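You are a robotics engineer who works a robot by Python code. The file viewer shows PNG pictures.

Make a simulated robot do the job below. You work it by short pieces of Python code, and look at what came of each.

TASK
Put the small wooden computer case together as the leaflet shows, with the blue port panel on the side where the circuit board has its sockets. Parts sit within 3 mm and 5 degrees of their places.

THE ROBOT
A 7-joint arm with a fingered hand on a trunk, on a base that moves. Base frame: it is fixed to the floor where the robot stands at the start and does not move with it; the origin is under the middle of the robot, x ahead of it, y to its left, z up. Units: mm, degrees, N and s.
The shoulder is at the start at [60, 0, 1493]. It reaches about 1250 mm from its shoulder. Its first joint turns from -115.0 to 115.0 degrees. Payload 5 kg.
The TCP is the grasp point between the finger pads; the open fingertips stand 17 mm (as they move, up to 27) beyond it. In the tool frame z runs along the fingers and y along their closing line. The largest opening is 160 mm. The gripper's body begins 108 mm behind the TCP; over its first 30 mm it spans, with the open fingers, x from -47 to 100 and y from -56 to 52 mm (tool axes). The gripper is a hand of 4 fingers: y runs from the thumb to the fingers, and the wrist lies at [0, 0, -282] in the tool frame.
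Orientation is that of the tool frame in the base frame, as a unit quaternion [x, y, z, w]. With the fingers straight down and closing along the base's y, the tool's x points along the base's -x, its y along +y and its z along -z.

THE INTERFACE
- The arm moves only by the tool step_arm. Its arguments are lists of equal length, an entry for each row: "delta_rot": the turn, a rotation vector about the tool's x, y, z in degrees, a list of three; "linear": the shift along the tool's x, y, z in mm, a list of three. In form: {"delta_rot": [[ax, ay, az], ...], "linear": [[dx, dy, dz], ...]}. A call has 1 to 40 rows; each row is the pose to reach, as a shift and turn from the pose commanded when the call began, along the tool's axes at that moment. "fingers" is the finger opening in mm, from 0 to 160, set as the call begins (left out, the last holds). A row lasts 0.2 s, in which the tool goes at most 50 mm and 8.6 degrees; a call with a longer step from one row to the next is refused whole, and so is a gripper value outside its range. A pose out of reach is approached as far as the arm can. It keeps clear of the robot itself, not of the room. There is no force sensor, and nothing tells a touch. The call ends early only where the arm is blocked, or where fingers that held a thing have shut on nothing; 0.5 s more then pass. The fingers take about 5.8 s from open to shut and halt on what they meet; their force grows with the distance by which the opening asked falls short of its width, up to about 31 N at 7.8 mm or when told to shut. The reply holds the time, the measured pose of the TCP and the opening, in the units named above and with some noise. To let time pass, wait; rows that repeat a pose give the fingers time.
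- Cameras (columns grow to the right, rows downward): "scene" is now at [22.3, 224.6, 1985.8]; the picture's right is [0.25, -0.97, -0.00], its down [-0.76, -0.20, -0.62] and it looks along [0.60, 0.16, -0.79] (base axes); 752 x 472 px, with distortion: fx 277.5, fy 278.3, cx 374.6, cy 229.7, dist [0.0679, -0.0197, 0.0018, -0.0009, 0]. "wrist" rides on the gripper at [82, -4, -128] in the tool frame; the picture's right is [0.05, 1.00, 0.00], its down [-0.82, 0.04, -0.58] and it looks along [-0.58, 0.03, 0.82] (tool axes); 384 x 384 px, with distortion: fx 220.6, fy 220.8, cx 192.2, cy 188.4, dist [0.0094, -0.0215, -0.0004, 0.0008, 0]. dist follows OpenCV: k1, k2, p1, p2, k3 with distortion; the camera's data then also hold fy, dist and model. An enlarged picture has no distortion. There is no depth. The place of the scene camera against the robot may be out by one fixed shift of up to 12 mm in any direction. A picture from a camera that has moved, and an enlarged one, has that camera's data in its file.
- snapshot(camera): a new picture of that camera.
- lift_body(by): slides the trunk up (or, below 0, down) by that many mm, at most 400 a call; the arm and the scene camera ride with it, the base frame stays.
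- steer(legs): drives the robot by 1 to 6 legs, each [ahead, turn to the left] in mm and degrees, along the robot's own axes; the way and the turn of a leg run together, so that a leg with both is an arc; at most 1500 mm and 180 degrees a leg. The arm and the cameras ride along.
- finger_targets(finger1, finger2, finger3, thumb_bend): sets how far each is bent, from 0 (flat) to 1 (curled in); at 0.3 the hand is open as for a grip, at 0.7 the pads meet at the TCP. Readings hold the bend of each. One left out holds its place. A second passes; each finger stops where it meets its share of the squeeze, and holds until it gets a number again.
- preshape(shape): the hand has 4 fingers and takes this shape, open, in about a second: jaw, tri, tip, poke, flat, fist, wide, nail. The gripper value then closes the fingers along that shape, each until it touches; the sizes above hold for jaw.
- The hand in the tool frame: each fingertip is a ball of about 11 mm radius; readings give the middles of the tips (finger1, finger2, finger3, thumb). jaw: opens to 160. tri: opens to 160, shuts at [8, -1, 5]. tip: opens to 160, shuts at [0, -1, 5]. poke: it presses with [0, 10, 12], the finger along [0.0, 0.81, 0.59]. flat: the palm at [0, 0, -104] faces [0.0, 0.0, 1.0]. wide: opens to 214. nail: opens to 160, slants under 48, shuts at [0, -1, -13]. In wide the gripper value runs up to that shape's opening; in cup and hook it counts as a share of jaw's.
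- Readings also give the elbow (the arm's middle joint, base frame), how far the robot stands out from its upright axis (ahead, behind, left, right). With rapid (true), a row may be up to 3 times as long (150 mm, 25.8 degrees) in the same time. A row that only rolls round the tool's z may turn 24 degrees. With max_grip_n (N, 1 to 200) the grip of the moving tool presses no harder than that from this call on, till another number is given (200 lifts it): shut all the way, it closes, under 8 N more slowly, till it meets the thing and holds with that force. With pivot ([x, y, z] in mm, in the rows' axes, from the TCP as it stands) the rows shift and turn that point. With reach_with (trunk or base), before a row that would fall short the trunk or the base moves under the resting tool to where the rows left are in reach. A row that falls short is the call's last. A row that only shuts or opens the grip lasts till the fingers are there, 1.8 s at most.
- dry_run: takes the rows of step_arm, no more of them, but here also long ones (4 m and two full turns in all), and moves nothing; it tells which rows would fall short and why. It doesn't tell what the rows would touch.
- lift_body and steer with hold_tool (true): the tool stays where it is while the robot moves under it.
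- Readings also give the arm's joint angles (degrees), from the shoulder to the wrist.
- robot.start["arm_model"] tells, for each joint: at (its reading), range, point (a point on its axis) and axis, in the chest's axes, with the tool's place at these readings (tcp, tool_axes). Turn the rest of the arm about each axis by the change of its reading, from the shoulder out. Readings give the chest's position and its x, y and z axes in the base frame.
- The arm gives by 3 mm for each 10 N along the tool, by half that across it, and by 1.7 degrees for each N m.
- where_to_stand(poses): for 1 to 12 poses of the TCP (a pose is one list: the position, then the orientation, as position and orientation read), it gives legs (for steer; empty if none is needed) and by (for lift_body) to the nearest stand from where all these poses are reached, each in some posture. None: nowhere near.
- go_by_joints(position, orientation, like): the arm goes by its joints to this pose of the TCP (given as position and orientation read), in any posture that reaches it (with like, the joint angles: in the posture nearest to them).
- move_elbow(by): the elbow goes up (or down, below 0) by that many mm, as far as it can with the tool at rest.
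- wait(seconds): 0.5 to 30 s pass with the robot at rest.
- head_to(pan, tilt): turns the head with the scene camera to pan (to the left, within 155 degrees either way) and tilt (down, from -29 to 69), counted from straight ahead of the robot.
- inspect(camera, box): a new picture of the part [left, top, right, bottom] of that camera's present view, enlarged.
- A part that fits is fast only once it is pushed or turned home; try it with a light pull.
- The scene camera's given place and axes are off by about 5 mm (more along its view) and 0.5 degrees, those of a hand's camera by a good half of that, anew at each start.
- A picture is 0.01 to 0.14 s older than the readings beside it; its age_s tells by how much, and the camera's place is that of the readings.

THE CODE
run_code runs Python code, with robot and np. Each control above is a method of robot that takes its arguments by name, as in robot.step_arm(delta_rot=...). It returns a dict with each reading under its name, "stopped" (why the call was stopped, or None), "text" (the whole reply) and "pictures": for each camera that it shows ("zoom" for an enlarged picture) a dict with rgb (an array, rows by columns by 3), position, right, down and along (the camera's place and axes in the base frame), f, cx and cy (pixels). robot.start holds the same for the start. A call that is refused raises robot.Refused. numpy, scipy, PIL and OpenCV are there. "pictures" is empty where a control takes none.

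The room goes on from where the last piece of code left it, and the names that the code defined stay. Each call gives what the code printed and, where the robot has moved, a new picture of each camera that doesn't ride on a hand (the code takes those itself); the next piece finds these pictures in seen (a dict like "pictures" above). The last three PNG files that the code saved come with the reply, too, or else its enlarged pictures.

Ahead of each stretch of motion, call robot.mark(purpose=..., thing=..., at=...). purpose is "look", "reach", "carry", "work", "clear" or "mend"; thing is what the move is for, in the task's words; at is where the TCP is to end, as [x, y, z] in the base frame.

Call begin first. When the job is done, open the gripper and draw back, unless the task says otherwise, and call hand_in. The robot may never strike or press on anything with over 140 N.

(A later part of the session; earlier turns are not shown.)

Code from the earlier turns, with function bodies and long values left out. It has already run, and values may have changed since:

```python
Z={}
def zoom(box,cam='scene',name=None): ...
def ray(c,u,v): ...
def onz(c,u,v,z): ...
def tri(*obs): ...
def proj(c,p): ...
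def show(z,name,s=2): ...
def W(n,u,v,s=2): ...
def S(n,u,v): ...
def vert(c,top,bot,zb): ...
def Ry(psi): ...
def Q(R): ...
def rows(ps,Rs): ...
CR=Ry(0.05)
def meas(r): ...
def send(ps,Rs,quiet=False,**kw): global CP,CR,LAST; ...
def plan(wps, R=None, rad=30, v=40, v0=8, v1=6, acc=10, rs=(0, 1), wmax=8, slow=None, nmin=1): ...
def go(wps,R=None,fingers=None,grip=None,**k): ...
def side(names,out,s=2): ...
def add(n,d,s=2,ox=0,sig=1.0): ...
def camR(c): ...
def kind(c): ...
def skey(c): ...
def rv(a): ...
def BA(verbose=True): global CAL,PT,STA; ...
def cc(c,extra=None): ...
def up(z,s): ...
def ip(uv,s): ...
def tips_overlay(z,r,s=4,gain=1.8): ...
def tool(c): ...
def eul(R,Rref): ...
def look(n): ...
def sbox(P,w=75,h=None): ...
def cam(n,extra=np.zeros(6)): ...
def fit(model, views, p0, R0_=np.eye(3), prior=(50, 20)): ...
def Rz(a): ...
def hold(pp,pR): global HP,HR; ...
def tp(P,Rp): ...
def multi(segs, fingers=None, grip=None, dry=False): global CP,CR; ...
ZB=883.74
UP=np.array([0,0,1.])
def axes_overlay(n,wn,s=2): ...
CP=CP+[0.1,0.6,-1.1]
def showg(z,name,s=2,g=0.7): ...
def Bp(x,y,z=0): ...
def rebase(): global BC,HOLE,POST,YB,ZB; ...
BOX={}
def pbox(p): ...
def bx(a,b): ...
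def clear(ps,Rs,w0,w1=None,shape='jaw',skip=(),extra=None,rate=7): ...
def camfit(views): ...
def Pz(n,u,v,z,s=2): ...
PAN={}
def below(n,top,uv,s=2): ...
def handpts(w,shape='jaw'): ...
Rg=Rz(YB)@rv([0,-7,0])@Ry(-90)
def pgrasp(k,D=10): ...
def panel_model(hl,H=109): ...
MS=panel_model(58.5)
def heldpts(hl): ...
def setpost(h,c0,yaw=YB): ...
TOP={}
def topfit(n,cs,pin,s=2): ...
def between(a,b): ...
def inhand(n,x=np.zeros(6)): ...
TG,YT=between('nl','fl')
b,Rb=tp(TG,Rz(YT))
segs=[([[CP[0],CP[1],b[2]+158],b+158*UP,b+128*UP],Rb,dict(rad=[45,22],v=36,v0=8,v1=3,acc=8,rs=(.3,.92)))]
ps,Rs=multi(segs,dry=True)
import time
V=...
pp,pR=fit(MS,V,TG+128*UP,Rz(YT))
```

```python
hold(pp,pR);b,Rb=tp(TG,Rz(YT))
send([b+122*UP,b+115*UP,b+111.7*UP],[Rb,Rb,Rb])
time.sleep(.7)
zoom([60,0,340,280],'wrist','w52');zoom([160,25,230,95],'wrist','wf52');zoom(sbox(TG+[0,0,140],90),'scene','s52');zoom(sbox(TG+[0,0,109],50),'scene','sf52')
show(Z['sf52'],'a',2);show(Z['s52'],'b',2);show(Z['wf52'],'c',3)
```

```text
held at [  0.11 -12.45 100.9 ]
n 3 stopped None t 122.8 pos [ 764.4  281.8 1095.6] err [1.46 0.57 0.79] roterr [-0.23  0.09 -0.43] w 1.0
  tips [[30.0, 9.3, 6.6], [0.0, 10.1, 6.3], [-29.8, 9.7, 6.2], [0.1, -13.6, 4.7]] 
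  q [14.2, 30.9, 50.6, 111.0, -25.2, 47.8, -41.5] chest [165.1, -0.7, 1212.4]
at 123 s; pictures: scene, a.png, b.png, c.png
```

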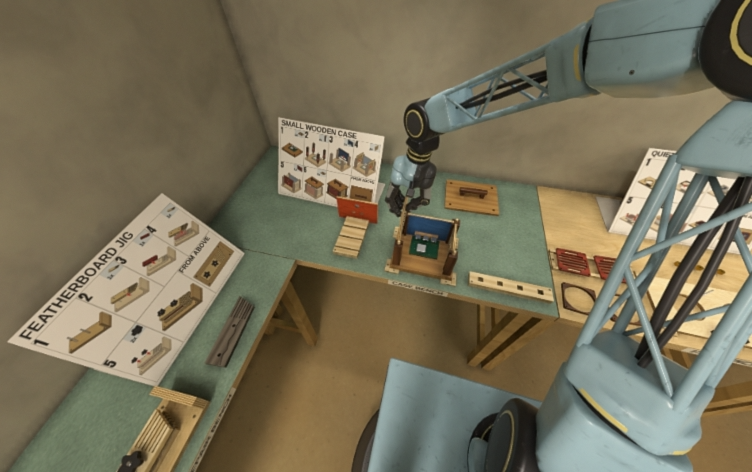

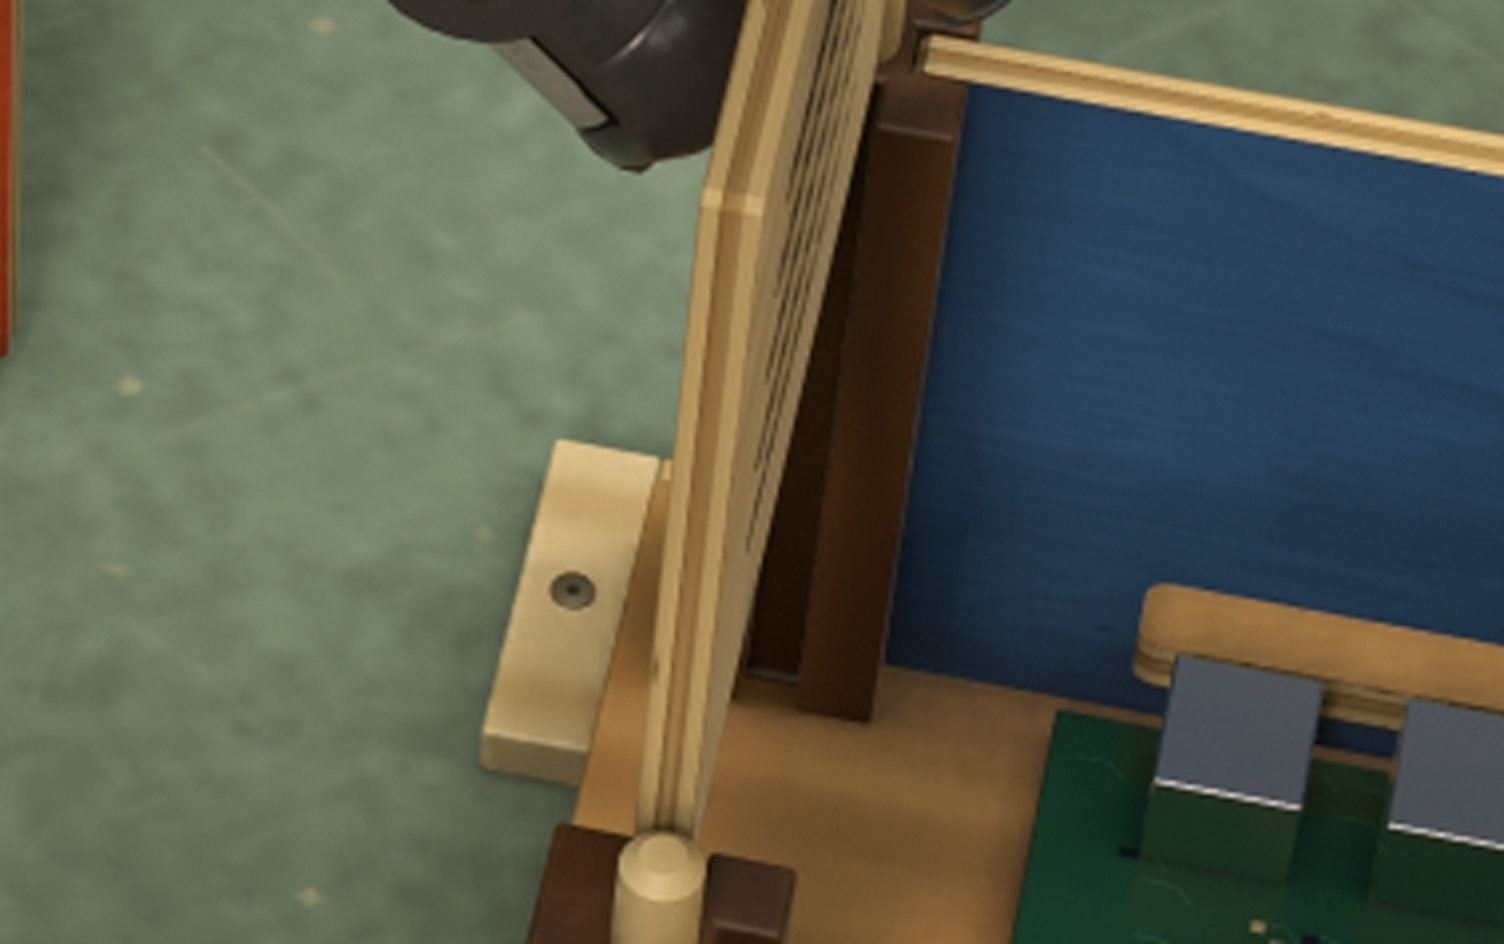

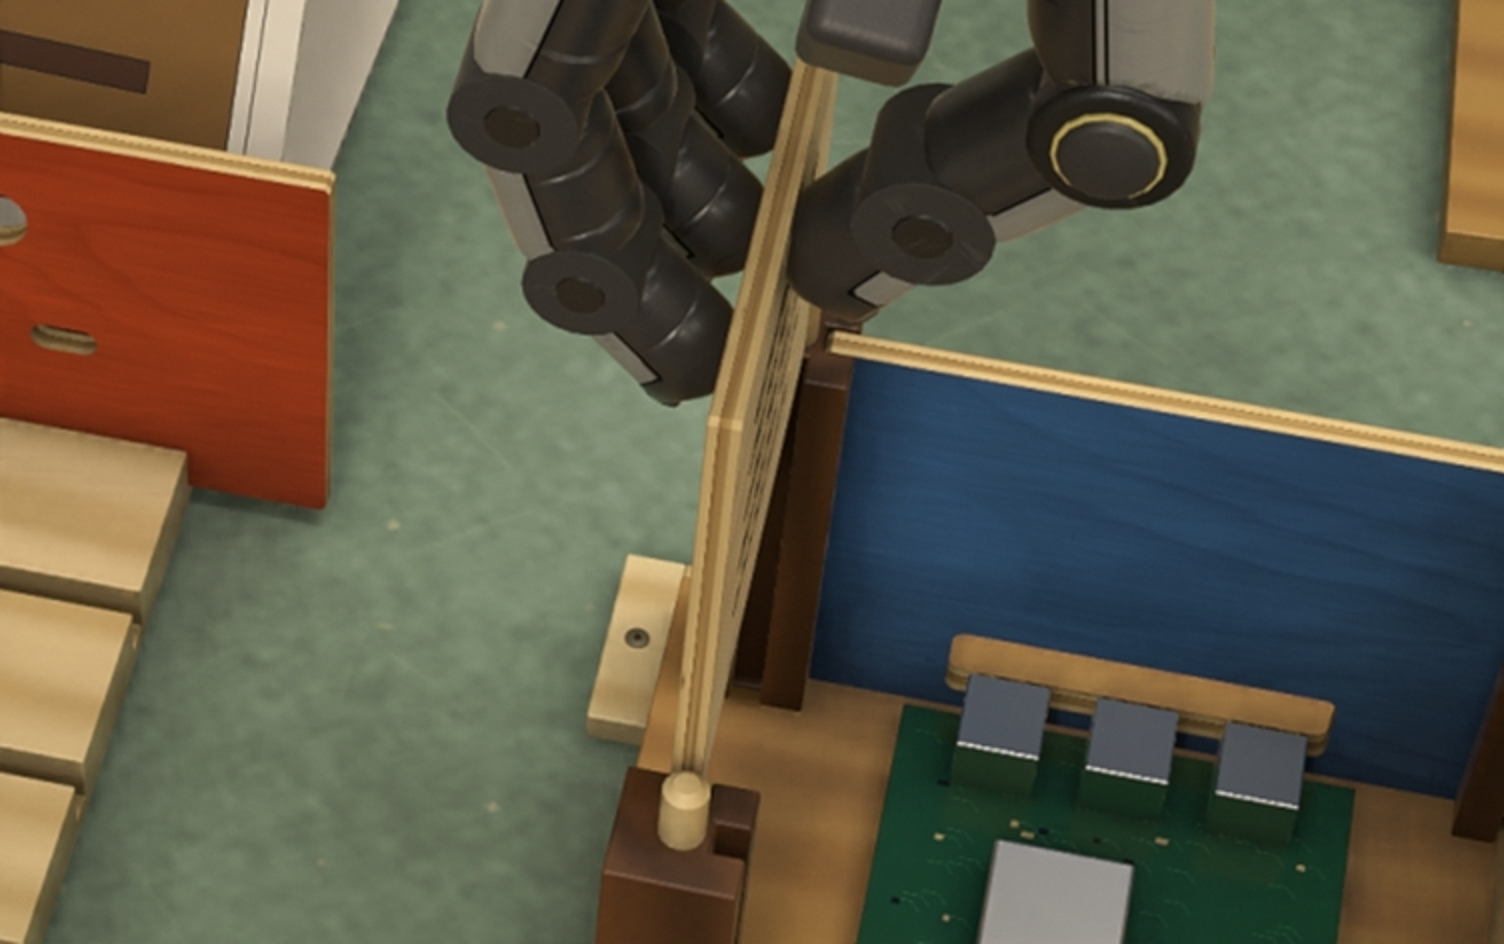

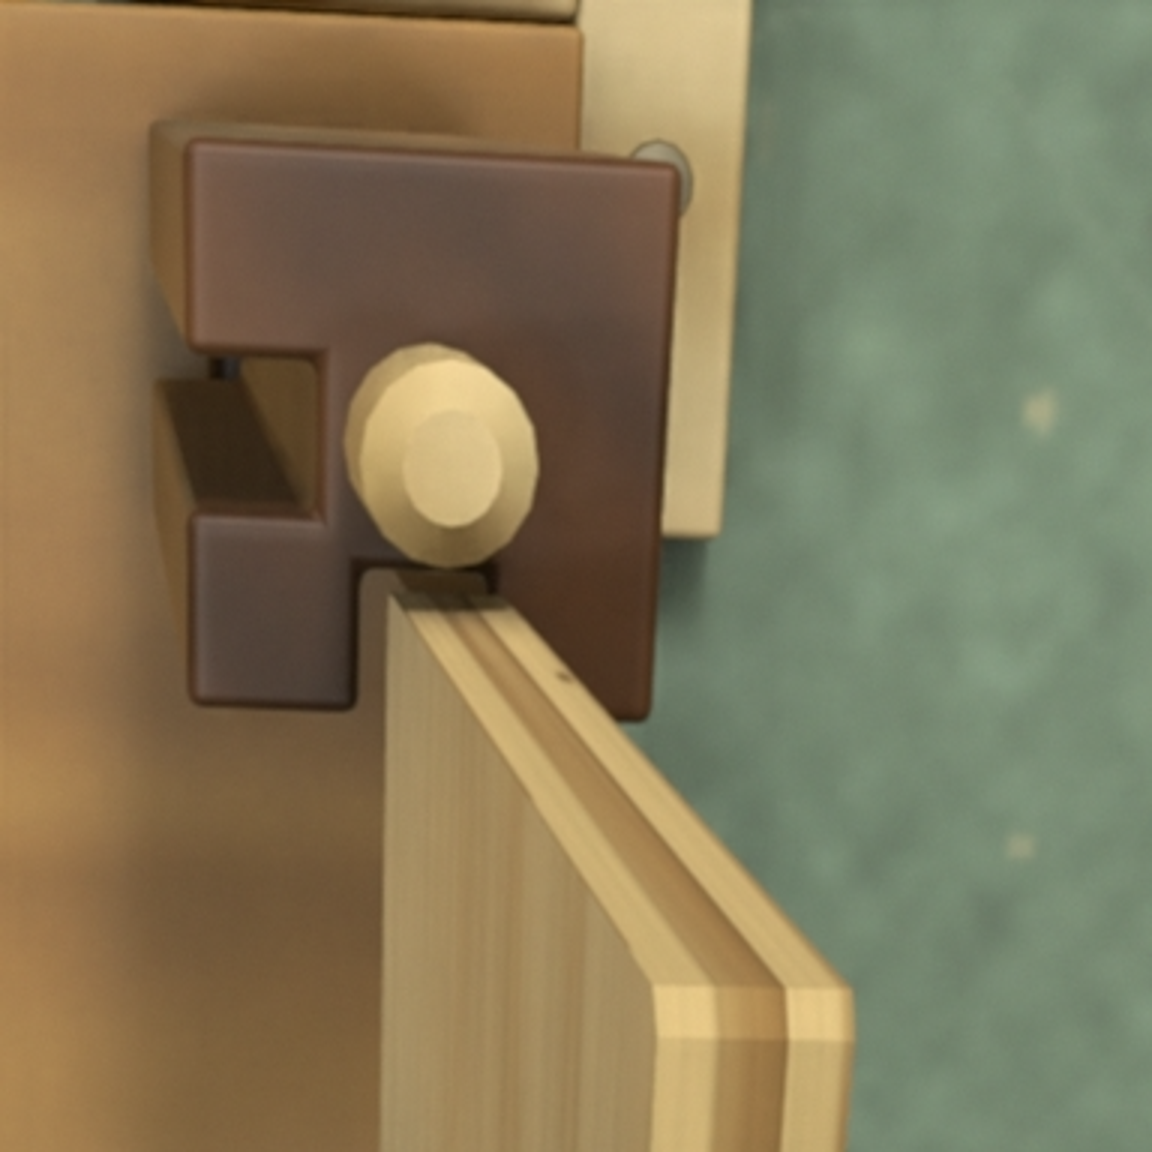

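```python
V=[('wf52',3,0,dict(cnl=(390,591),cfl=(504,594),dnl=(655,984),dfl=(851,989)),dict(nltnl=(682,163),nltnr=(186,139),nltfl=(650,723),nltfr=(190,704),nlpin=(452,468))),
   ('s52',2,0,dict(dnl=(742,431),dfl=(707,427)),dict(nlpin=(686,781),nltfl=(628,767),nltfr=(760,792),fltnr=(848,389),sLf=(636,638))),
   ('sf52',2,0,dict(dnl=(763,214),dfl=(700,206)),dict(nlpin=(660,852),nltfl=(558,824),nltfr=(796,868),fltnr=(952,140),sLf=(572,591)))]
show(Z['w52'],'a',3)
pp,pR=fit(MS,V,TG+111.7*UP,Rz(YT))
print(pp-TG)
for e in (1,-1): print(pp+pR@np.array([0,58.5*e,0])-(TG+Rz(YT)@np.array([0,58.5*e,0])))
zoom(sbox(TOP['fl']+[0,0,109],22),'scene','sg52');show(Z['sg52'],'b',2)
```

```text
pose [763.31 280.72 993.52] rot [-0.2  -0.23  0.31] sd [0.08 0.6  0.41 0.07 0.1  0.58]
 cam [[-0.12, 0.29, 0.03, -0.01, -0.0, 0.01], [-1.46, -0.74, 0.3, 0.07, 0.0, -0.14]] 
 res [ 0.8 -0.1 -0.8  0.  -0.6  0.4  0.3 -0.5 -1.3  0.7 -0.1  0.8  0.3 -2.3  1.5  0.2  0.  -0.4  0.  -0.3  0.5 -2.   1.1  2.2  0.4 -1.6 -0.3 -1.5 -0.5  0.4  0.9
 -1.1 -0.7  1.7 -0.3 -0.6  2.4  3.6 -1.4 -1.1 -1.7  0.3  1.   1.2 -0.1 -0.9]
[  0.14   1.19 112.06]
[  0.14   0.87 111.83]
[  0.13   1.51 112.3 ]
at 123 s; pictures: a.png, b.png
```

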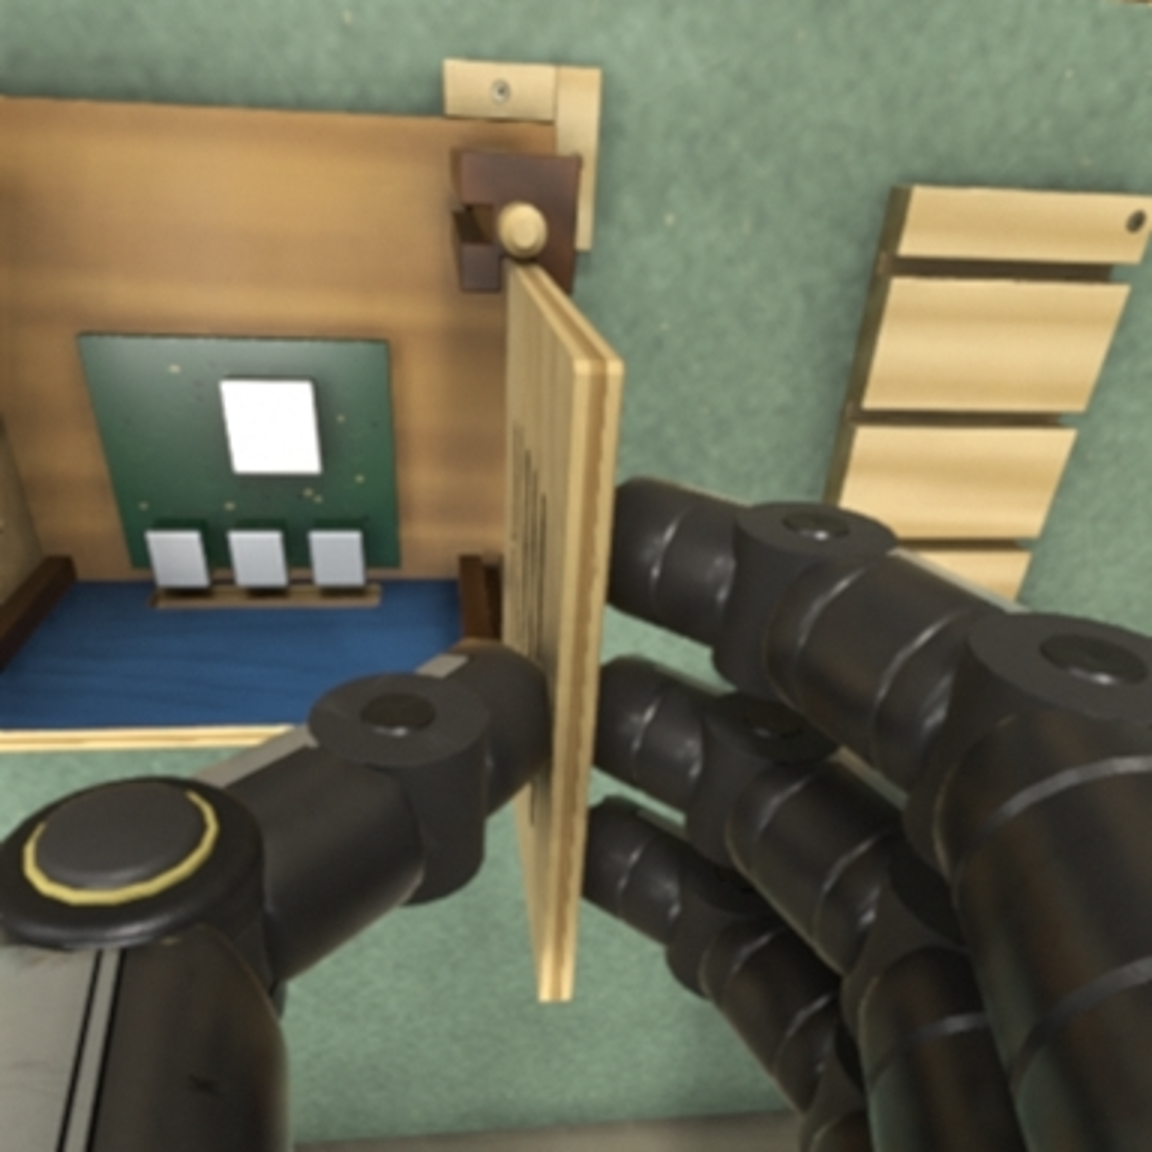

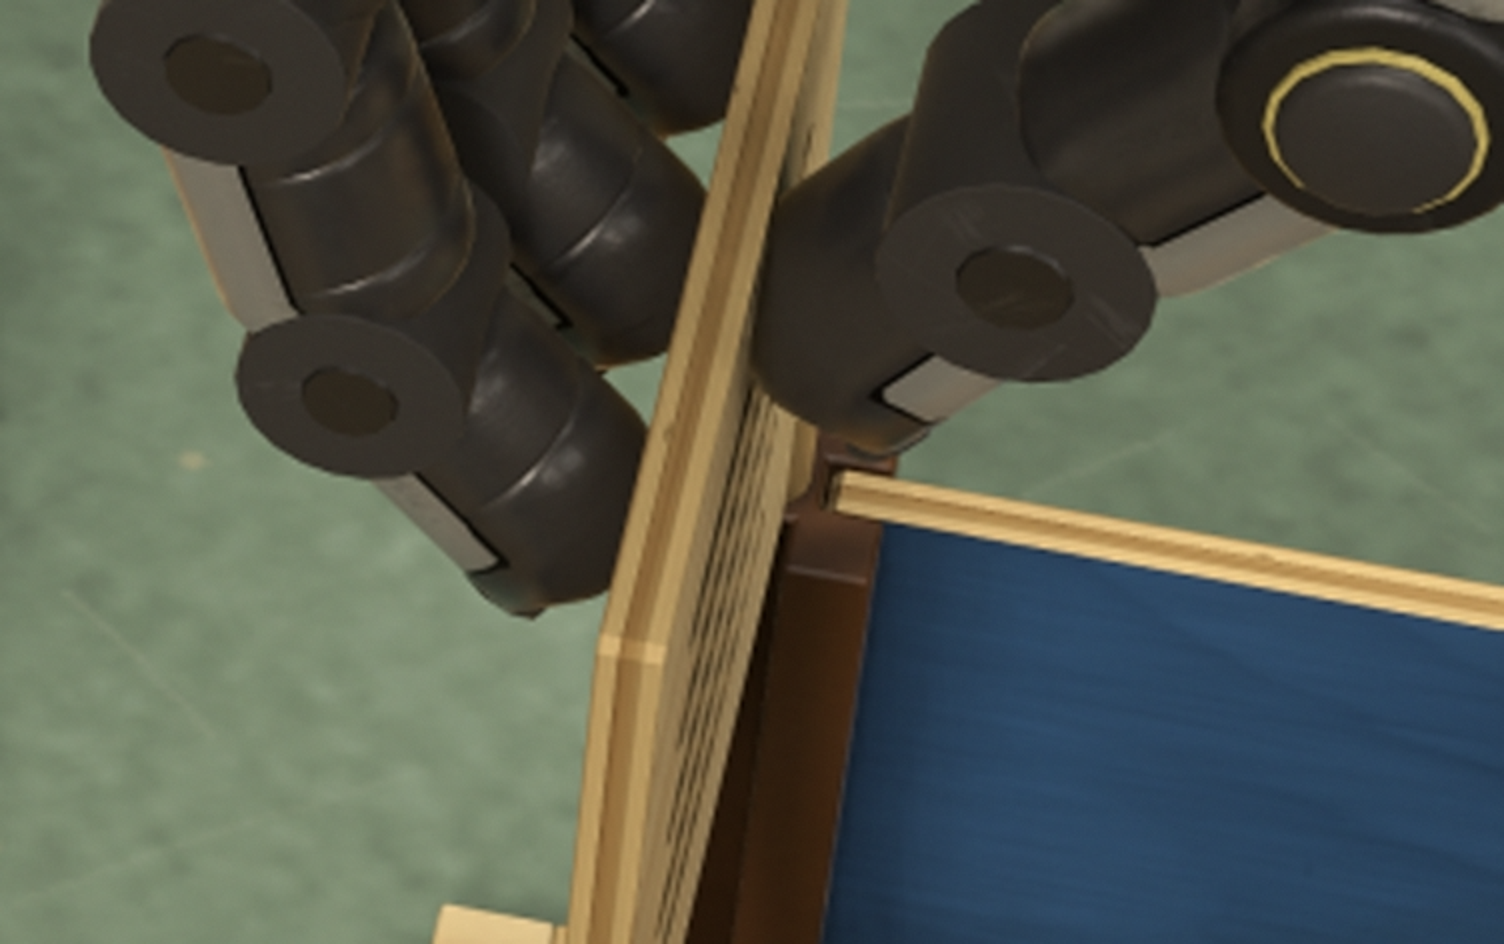

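```python
V2=V+[('w52',3,0,dict(tnr=(540,1001),tfr=(572,1002),cnl=(508,263),cfl=(534,264)),dict(sNl=(501,91),ps=(1135,221),nlpin=(523,232))),
      ('sg52',2,0,dict(dnl=(663,664),dfl=(597,656),cnr=(785,506)),dict(fltnr=(867,584),fltfr=(897,458)))]
pp,pR=fit(MS,V2,TG+111.7*UP,Rz(YT))
print(pp-TG)
for e in (1,-1): print(pp+pR@np.array([0,58.5*e,0])-(TG+Rz(YT)@np.array([0,58.5*e,0])))
```

```text
pose [763.39 280.15 992.59] rot [-0.22 -0.01 -0.22] sd [0.08 0.09 0.19 0.06 0.05 0.07]
 cam [[-0.15, 0.39, -0.07, -0.0, 0.0, 0.01], [-1.8, 0.1, -0.18, 0.17, 0.0, 0.02]] 
 res [  0.3  -0.8  -1.8  -0.2   0.2   0.3  -0.4   0.2  -2.2   0.6   0.1   1.6   0.1  -3.3   2.2  -0.1   0.2  -1.1  -0.1   0.3   0.5  -1.6   0.9   2.2   0.3  -1.6
  -0.5  -1.5  -0.8   0.5   0.7  -0.9  -0.9   2.8  -0.3   0.1   2.    3.7  -1.8  -0.9  -2.    0.4   0.6   1.4  -0.5  -0.7  -0.3   2.1  -1.3   0.6   1.    0.3
   1.7   0.3  -0.1   0.4   1.8   0.7   1.2   0.6   0.2   1.5  -0.4  -1.9  -0.6  -0.5   0.5   0.6   6.1 -40. ]
[  0.22   0.62 111.13]
[  0.22   0.85 111.12]
[  0.23   0.4  111.13]
at 123 s; pictures: none, as the robot has not moved
```

```python
p0=CP.copy();d=np.array([-.1,-.7,0])
send([p0+d-0.5*UP,p0+d-2.5*UP,p0+d-6*UP],[CR]*3)
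time.sleep(.6)
zoom([60,0,340,280],'wrist','w53');zoom([160,25,230,95],'wrist','wf53');zoom(sbox(TG+[0,0,109],50),'scene','sf53')
show(Z['sf53'],'a',2);show(Z['w53'],'b',3);show(Z['wf53'],'c',3)
```

```text
n 3 stopped None t 123.7 pos [ 762.3  280.9 1089.5] err [-0.54  0.37  0.69] roterr [-0.23  0.09 -0.43] w 1.0
  tips [[30.0, 9.3, 6.6], [0.0, 10.1, 6.3], [-29.8, 9.7, 6.2], [0.1, -13.6, 4.7]] 
  q [14.1, 31.1, 50.3, 111.3, -25.5, 47.1, -41.5] chest [164.9, -0.7, 1212.4]
at 124 s; pictures: scene, a.png, b.png, c.png
```

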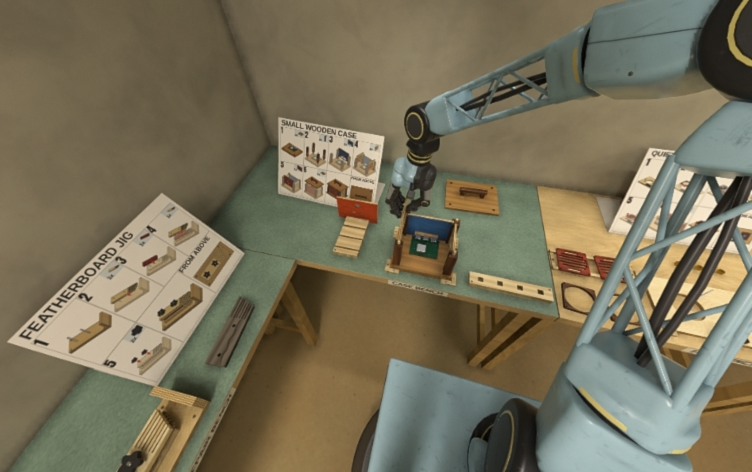

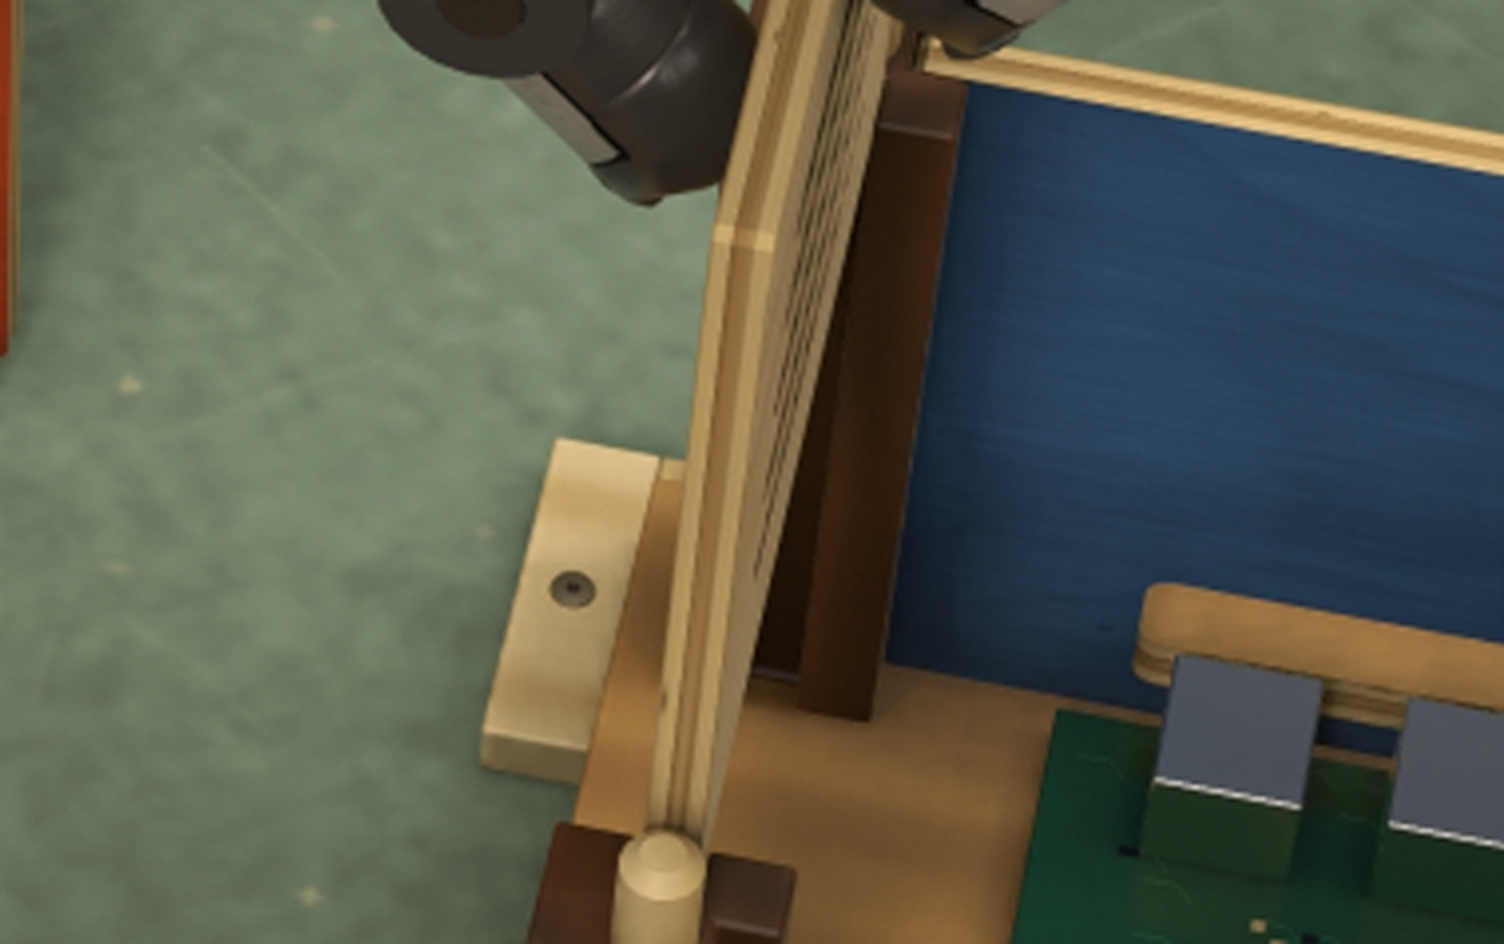

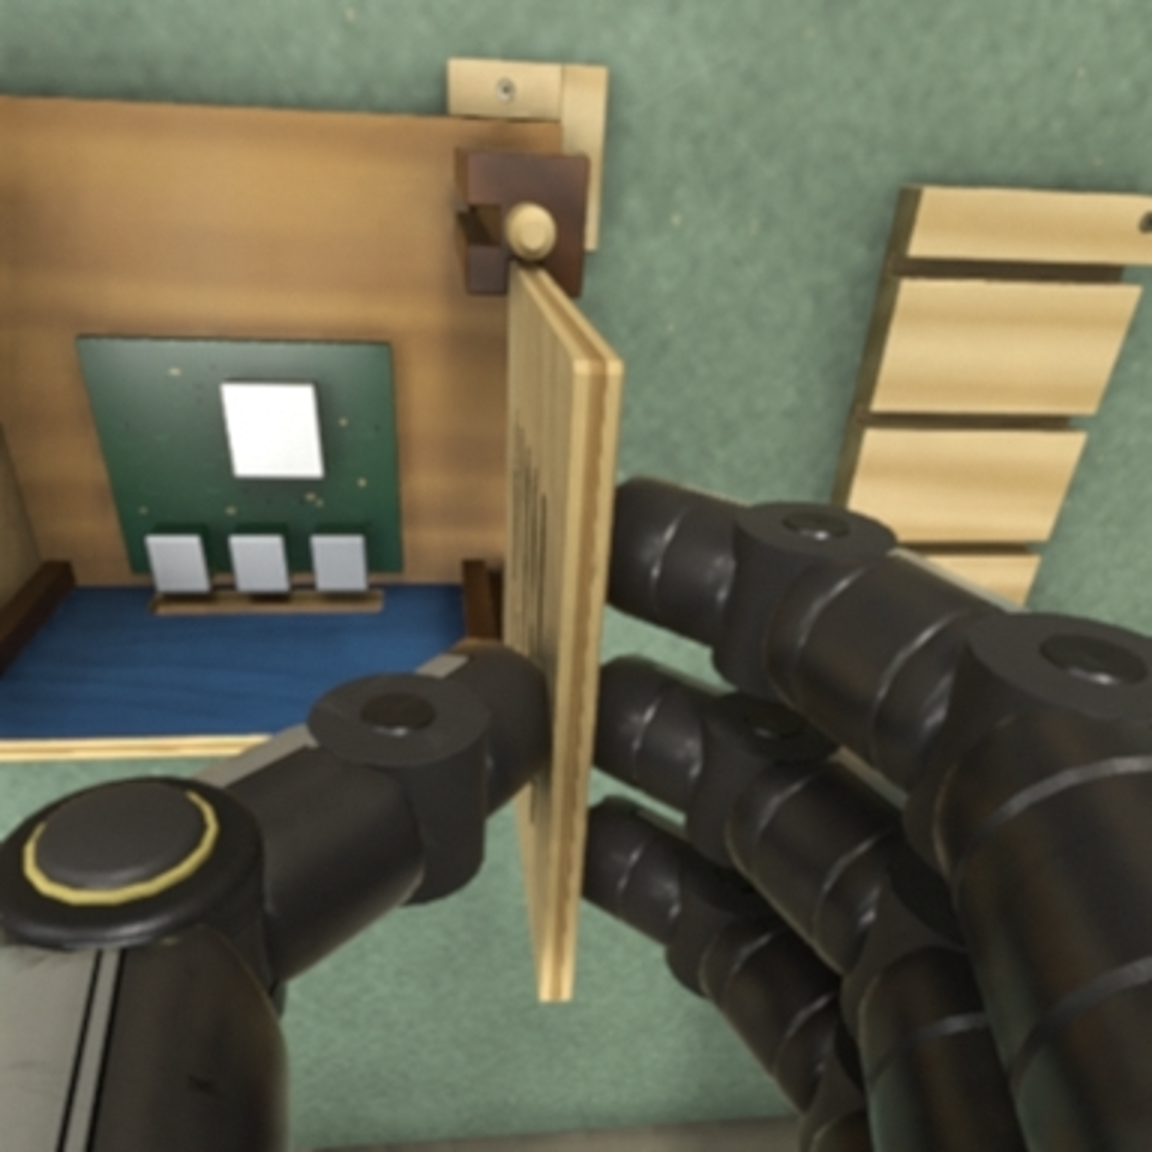

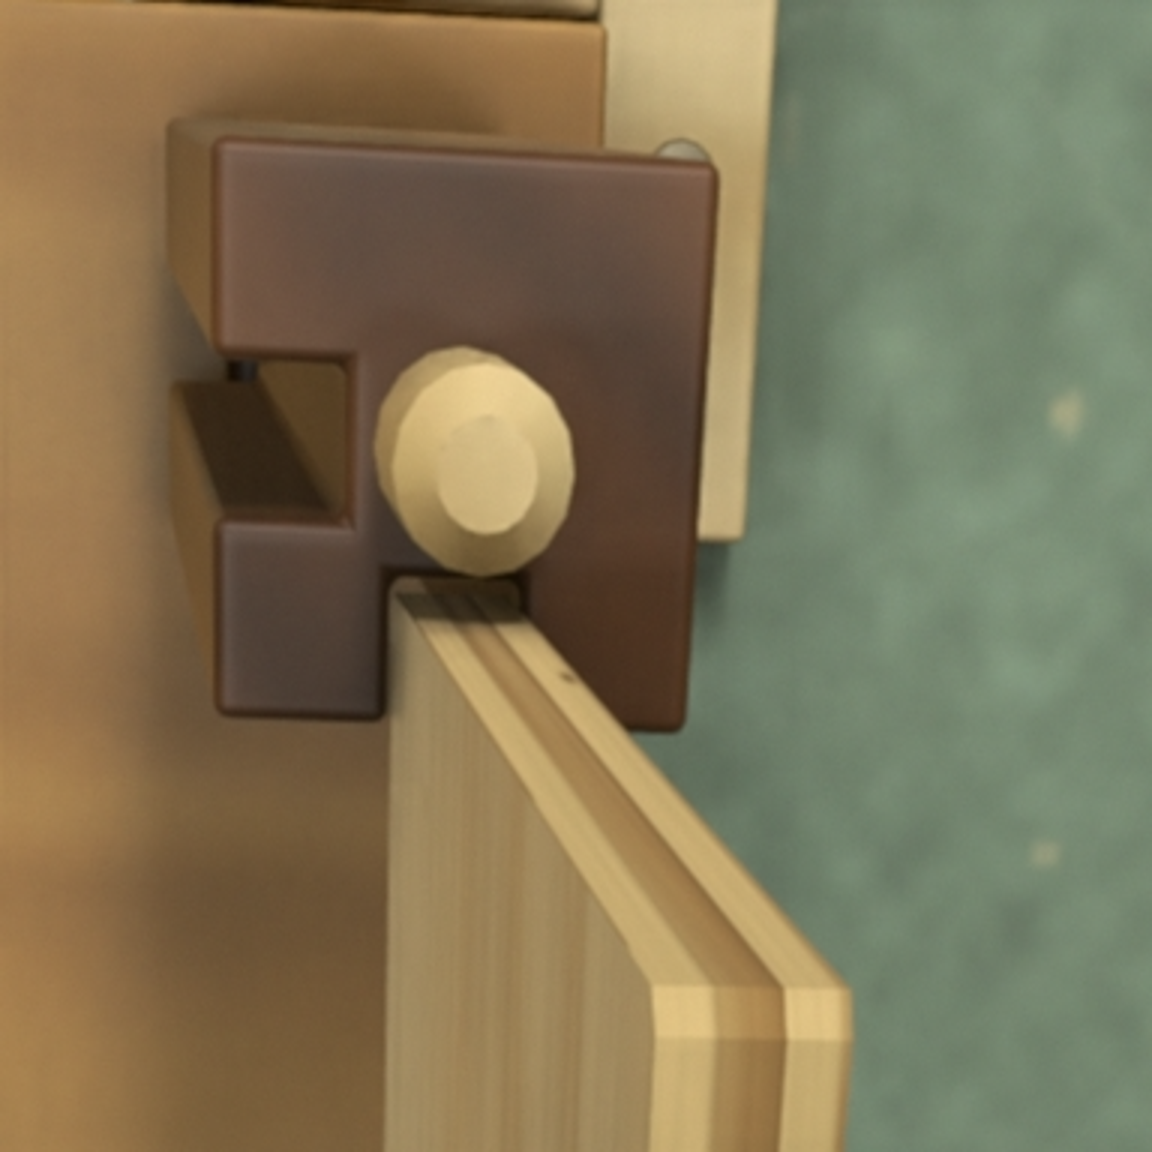

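```python
seat=CP+np.array([0,.4,-105.4])
robot.mark(purpose='work',thing='second side panel',at=[float(x) for x in seat])
go([seat+[0,0,-1.5]],v=20,v0=5,v1=4,acc=6)
time.sleep(.6)
zoom([60,0,340,280],'wrist','w54');zoom([160,45,260,145],'wrist','wf54');zoom(sbox(TG+[0,0,60],70),'scene','s54')
show(Z['s54'],'a',2);show(Z['w54'],'b',3);show(Z['wf54'],'c',3)
```

```text
n 8 stopped None t 125.6 pos [762.9 278.9 983.1] err [ 0.06 -2.03  1.19] roterr [-0.12  0.09 -0.43] w 0.9
  tips [[30.0, 9.3, 6.6], [0.0, 10.1, 6.3], [-29.8, 9.7, 6.2], [0.1, -13.6, 4.7]] 
  q [7.6, 38.5, 41.7, 114.1, -33.1, 37.0, -36.3] chest [164.8, -0.8, 1212.4]
at 126 s; pictures: scene, a.png, b.png, c.png
```

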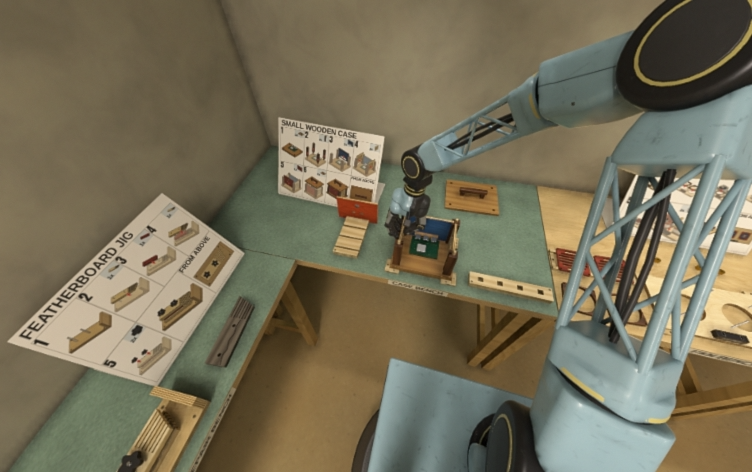

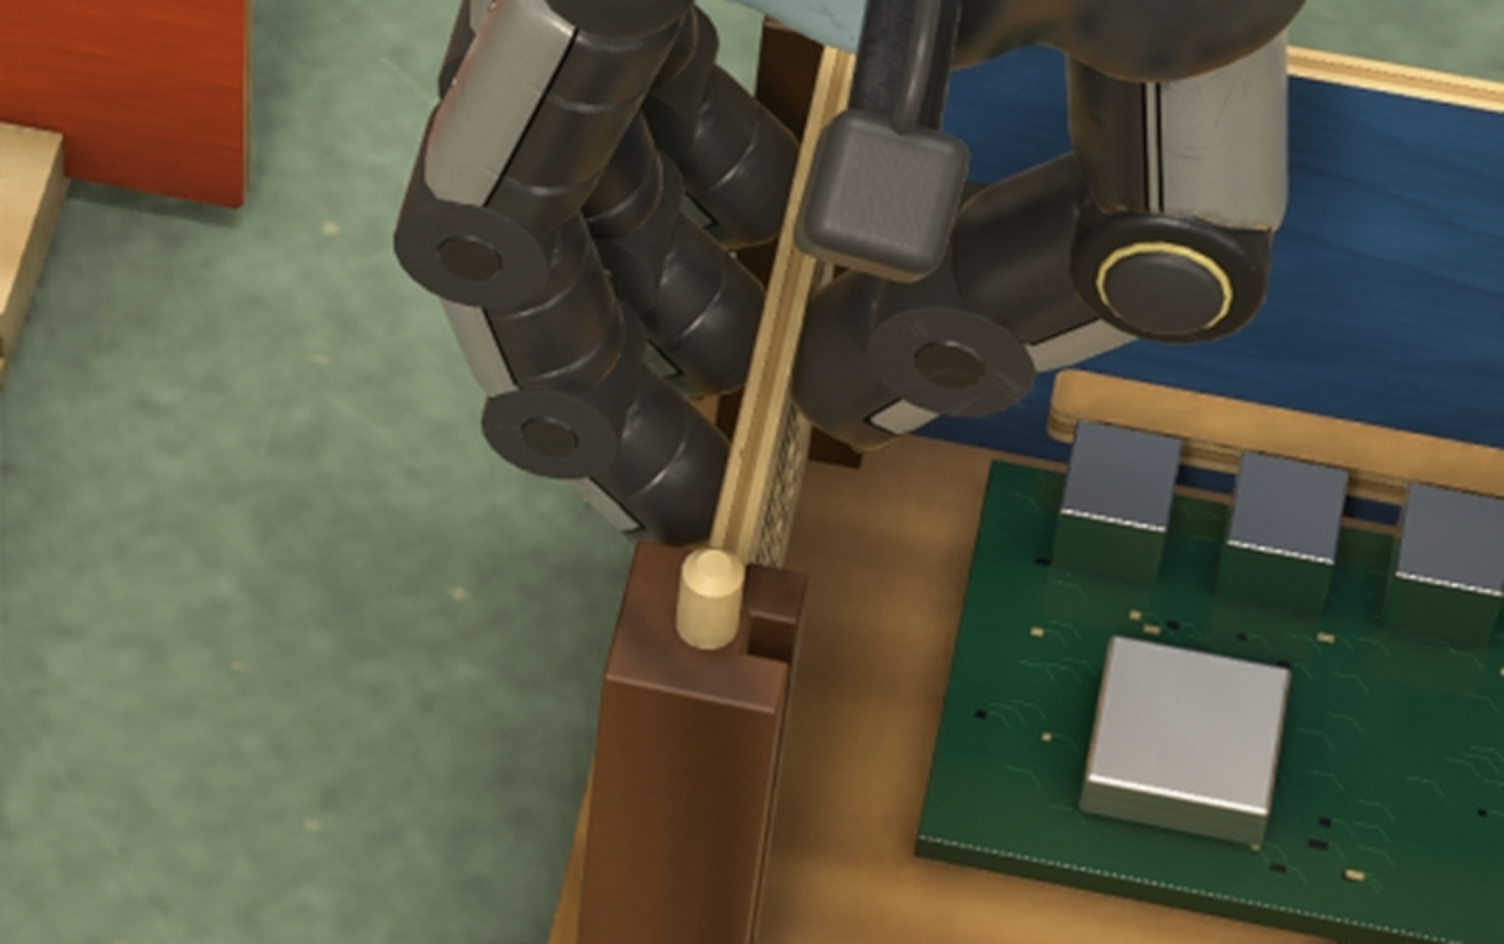

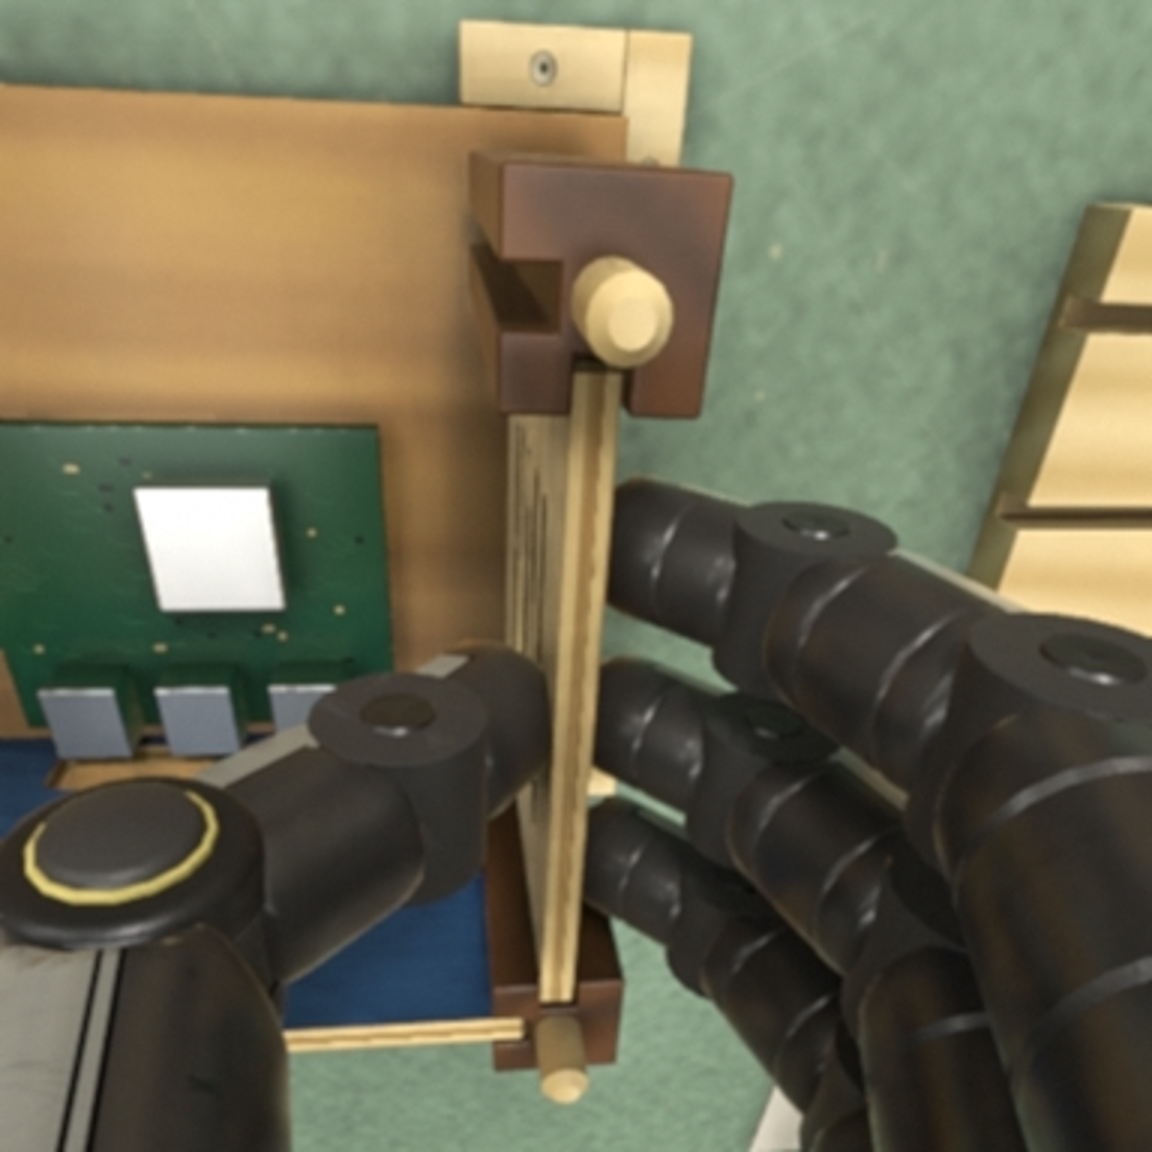

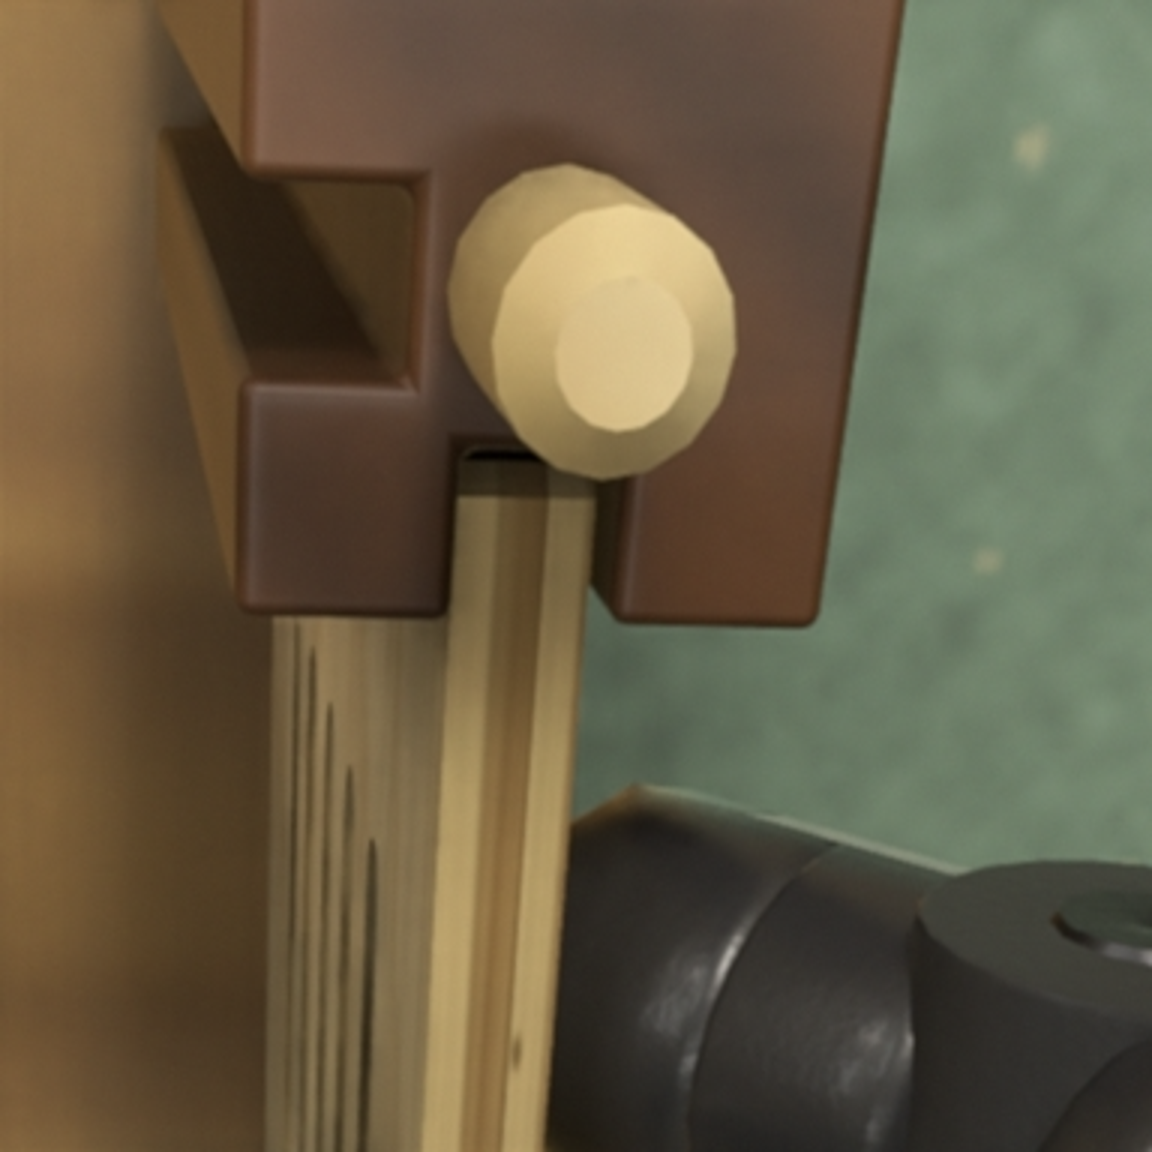

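```python
BOX['s2']=[(np.array([711.,275.5,ZB]),np.array([815.,283.5,ZB+109]))]
zoom([265,105,400,235],'scene','lf');show(Z['lf'],'a',2)
g=pgrasp('red')+np.array([-2.9,0.5,-1.8]);print(g,Rg)
segs=[([[CP[0],CP[1],1062],[g[0],g[1],1062],g],Rg,dict(rad=[32,45],v=36,v0=10,v1=3,acc=8,rs=(.16,.8)))]
ps,Rs=multi(segs,dry=True)
for p,R in zip(ps,Rs): print(np.round(p,1), np.round(np.degrees(np.arctan2(R[1,1],R[0,1])),1))
print(clear(ps,Rs,14,14))
```

```text
[859.09 466.49 967.05] [[-0.01  0.99  0.12]
 [ 1.    0.01  0.  ]
 [-0.    0.12 -0.99]]
18 every row is in reach
fingertips at the last pose, as now bent (base frame): [[870.0, 496.0, 963.0], [871.0, 466.0, 963.0], [871.0, 436.0, 963.0], [847.0, 465.0, 962.0]]
[762.8 280.9 995.8] 90.2
[ 762.8  280.9 1017.6] 90.2
[ 764.2  283.6 1046.5] 88.4
[ 773.6  301.6 1061.3] 80.7
[ 783.1  320.  1062. ] 72.7
[ 791.5  336.1 1062. ] 64.8
[ 799.3  351.2 1062. ] 56.8
[ 806.8  365.7 1062. ] 48.9
[ 814.2  380.  1062. ] 40.9
[ 821.8  394.6 1062. ] 33.0
[ 829.7  409.7 1062. ] 25.0
[ 838.2  426.1 1062. ] 17.1
[ 847.8  444.7 1058.9] 9.1
[ 857.   462.4 1041.2] 1.5
[ 859.1  466.5 1011.5] 0.7
[859.1 466.5 988.8] 0.7
[859.1 466.5 974. ] 0.7
[859.1 466.5 967. ] 0.7
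clear {'fl': (12.1, 0), 'blue': (34.4, 0), 's2': (1.3, 0), 'red': (0.6, 16), 'nl': (12.1, 0)}
0.6
at 126 s; pictures: scene, a.png
```

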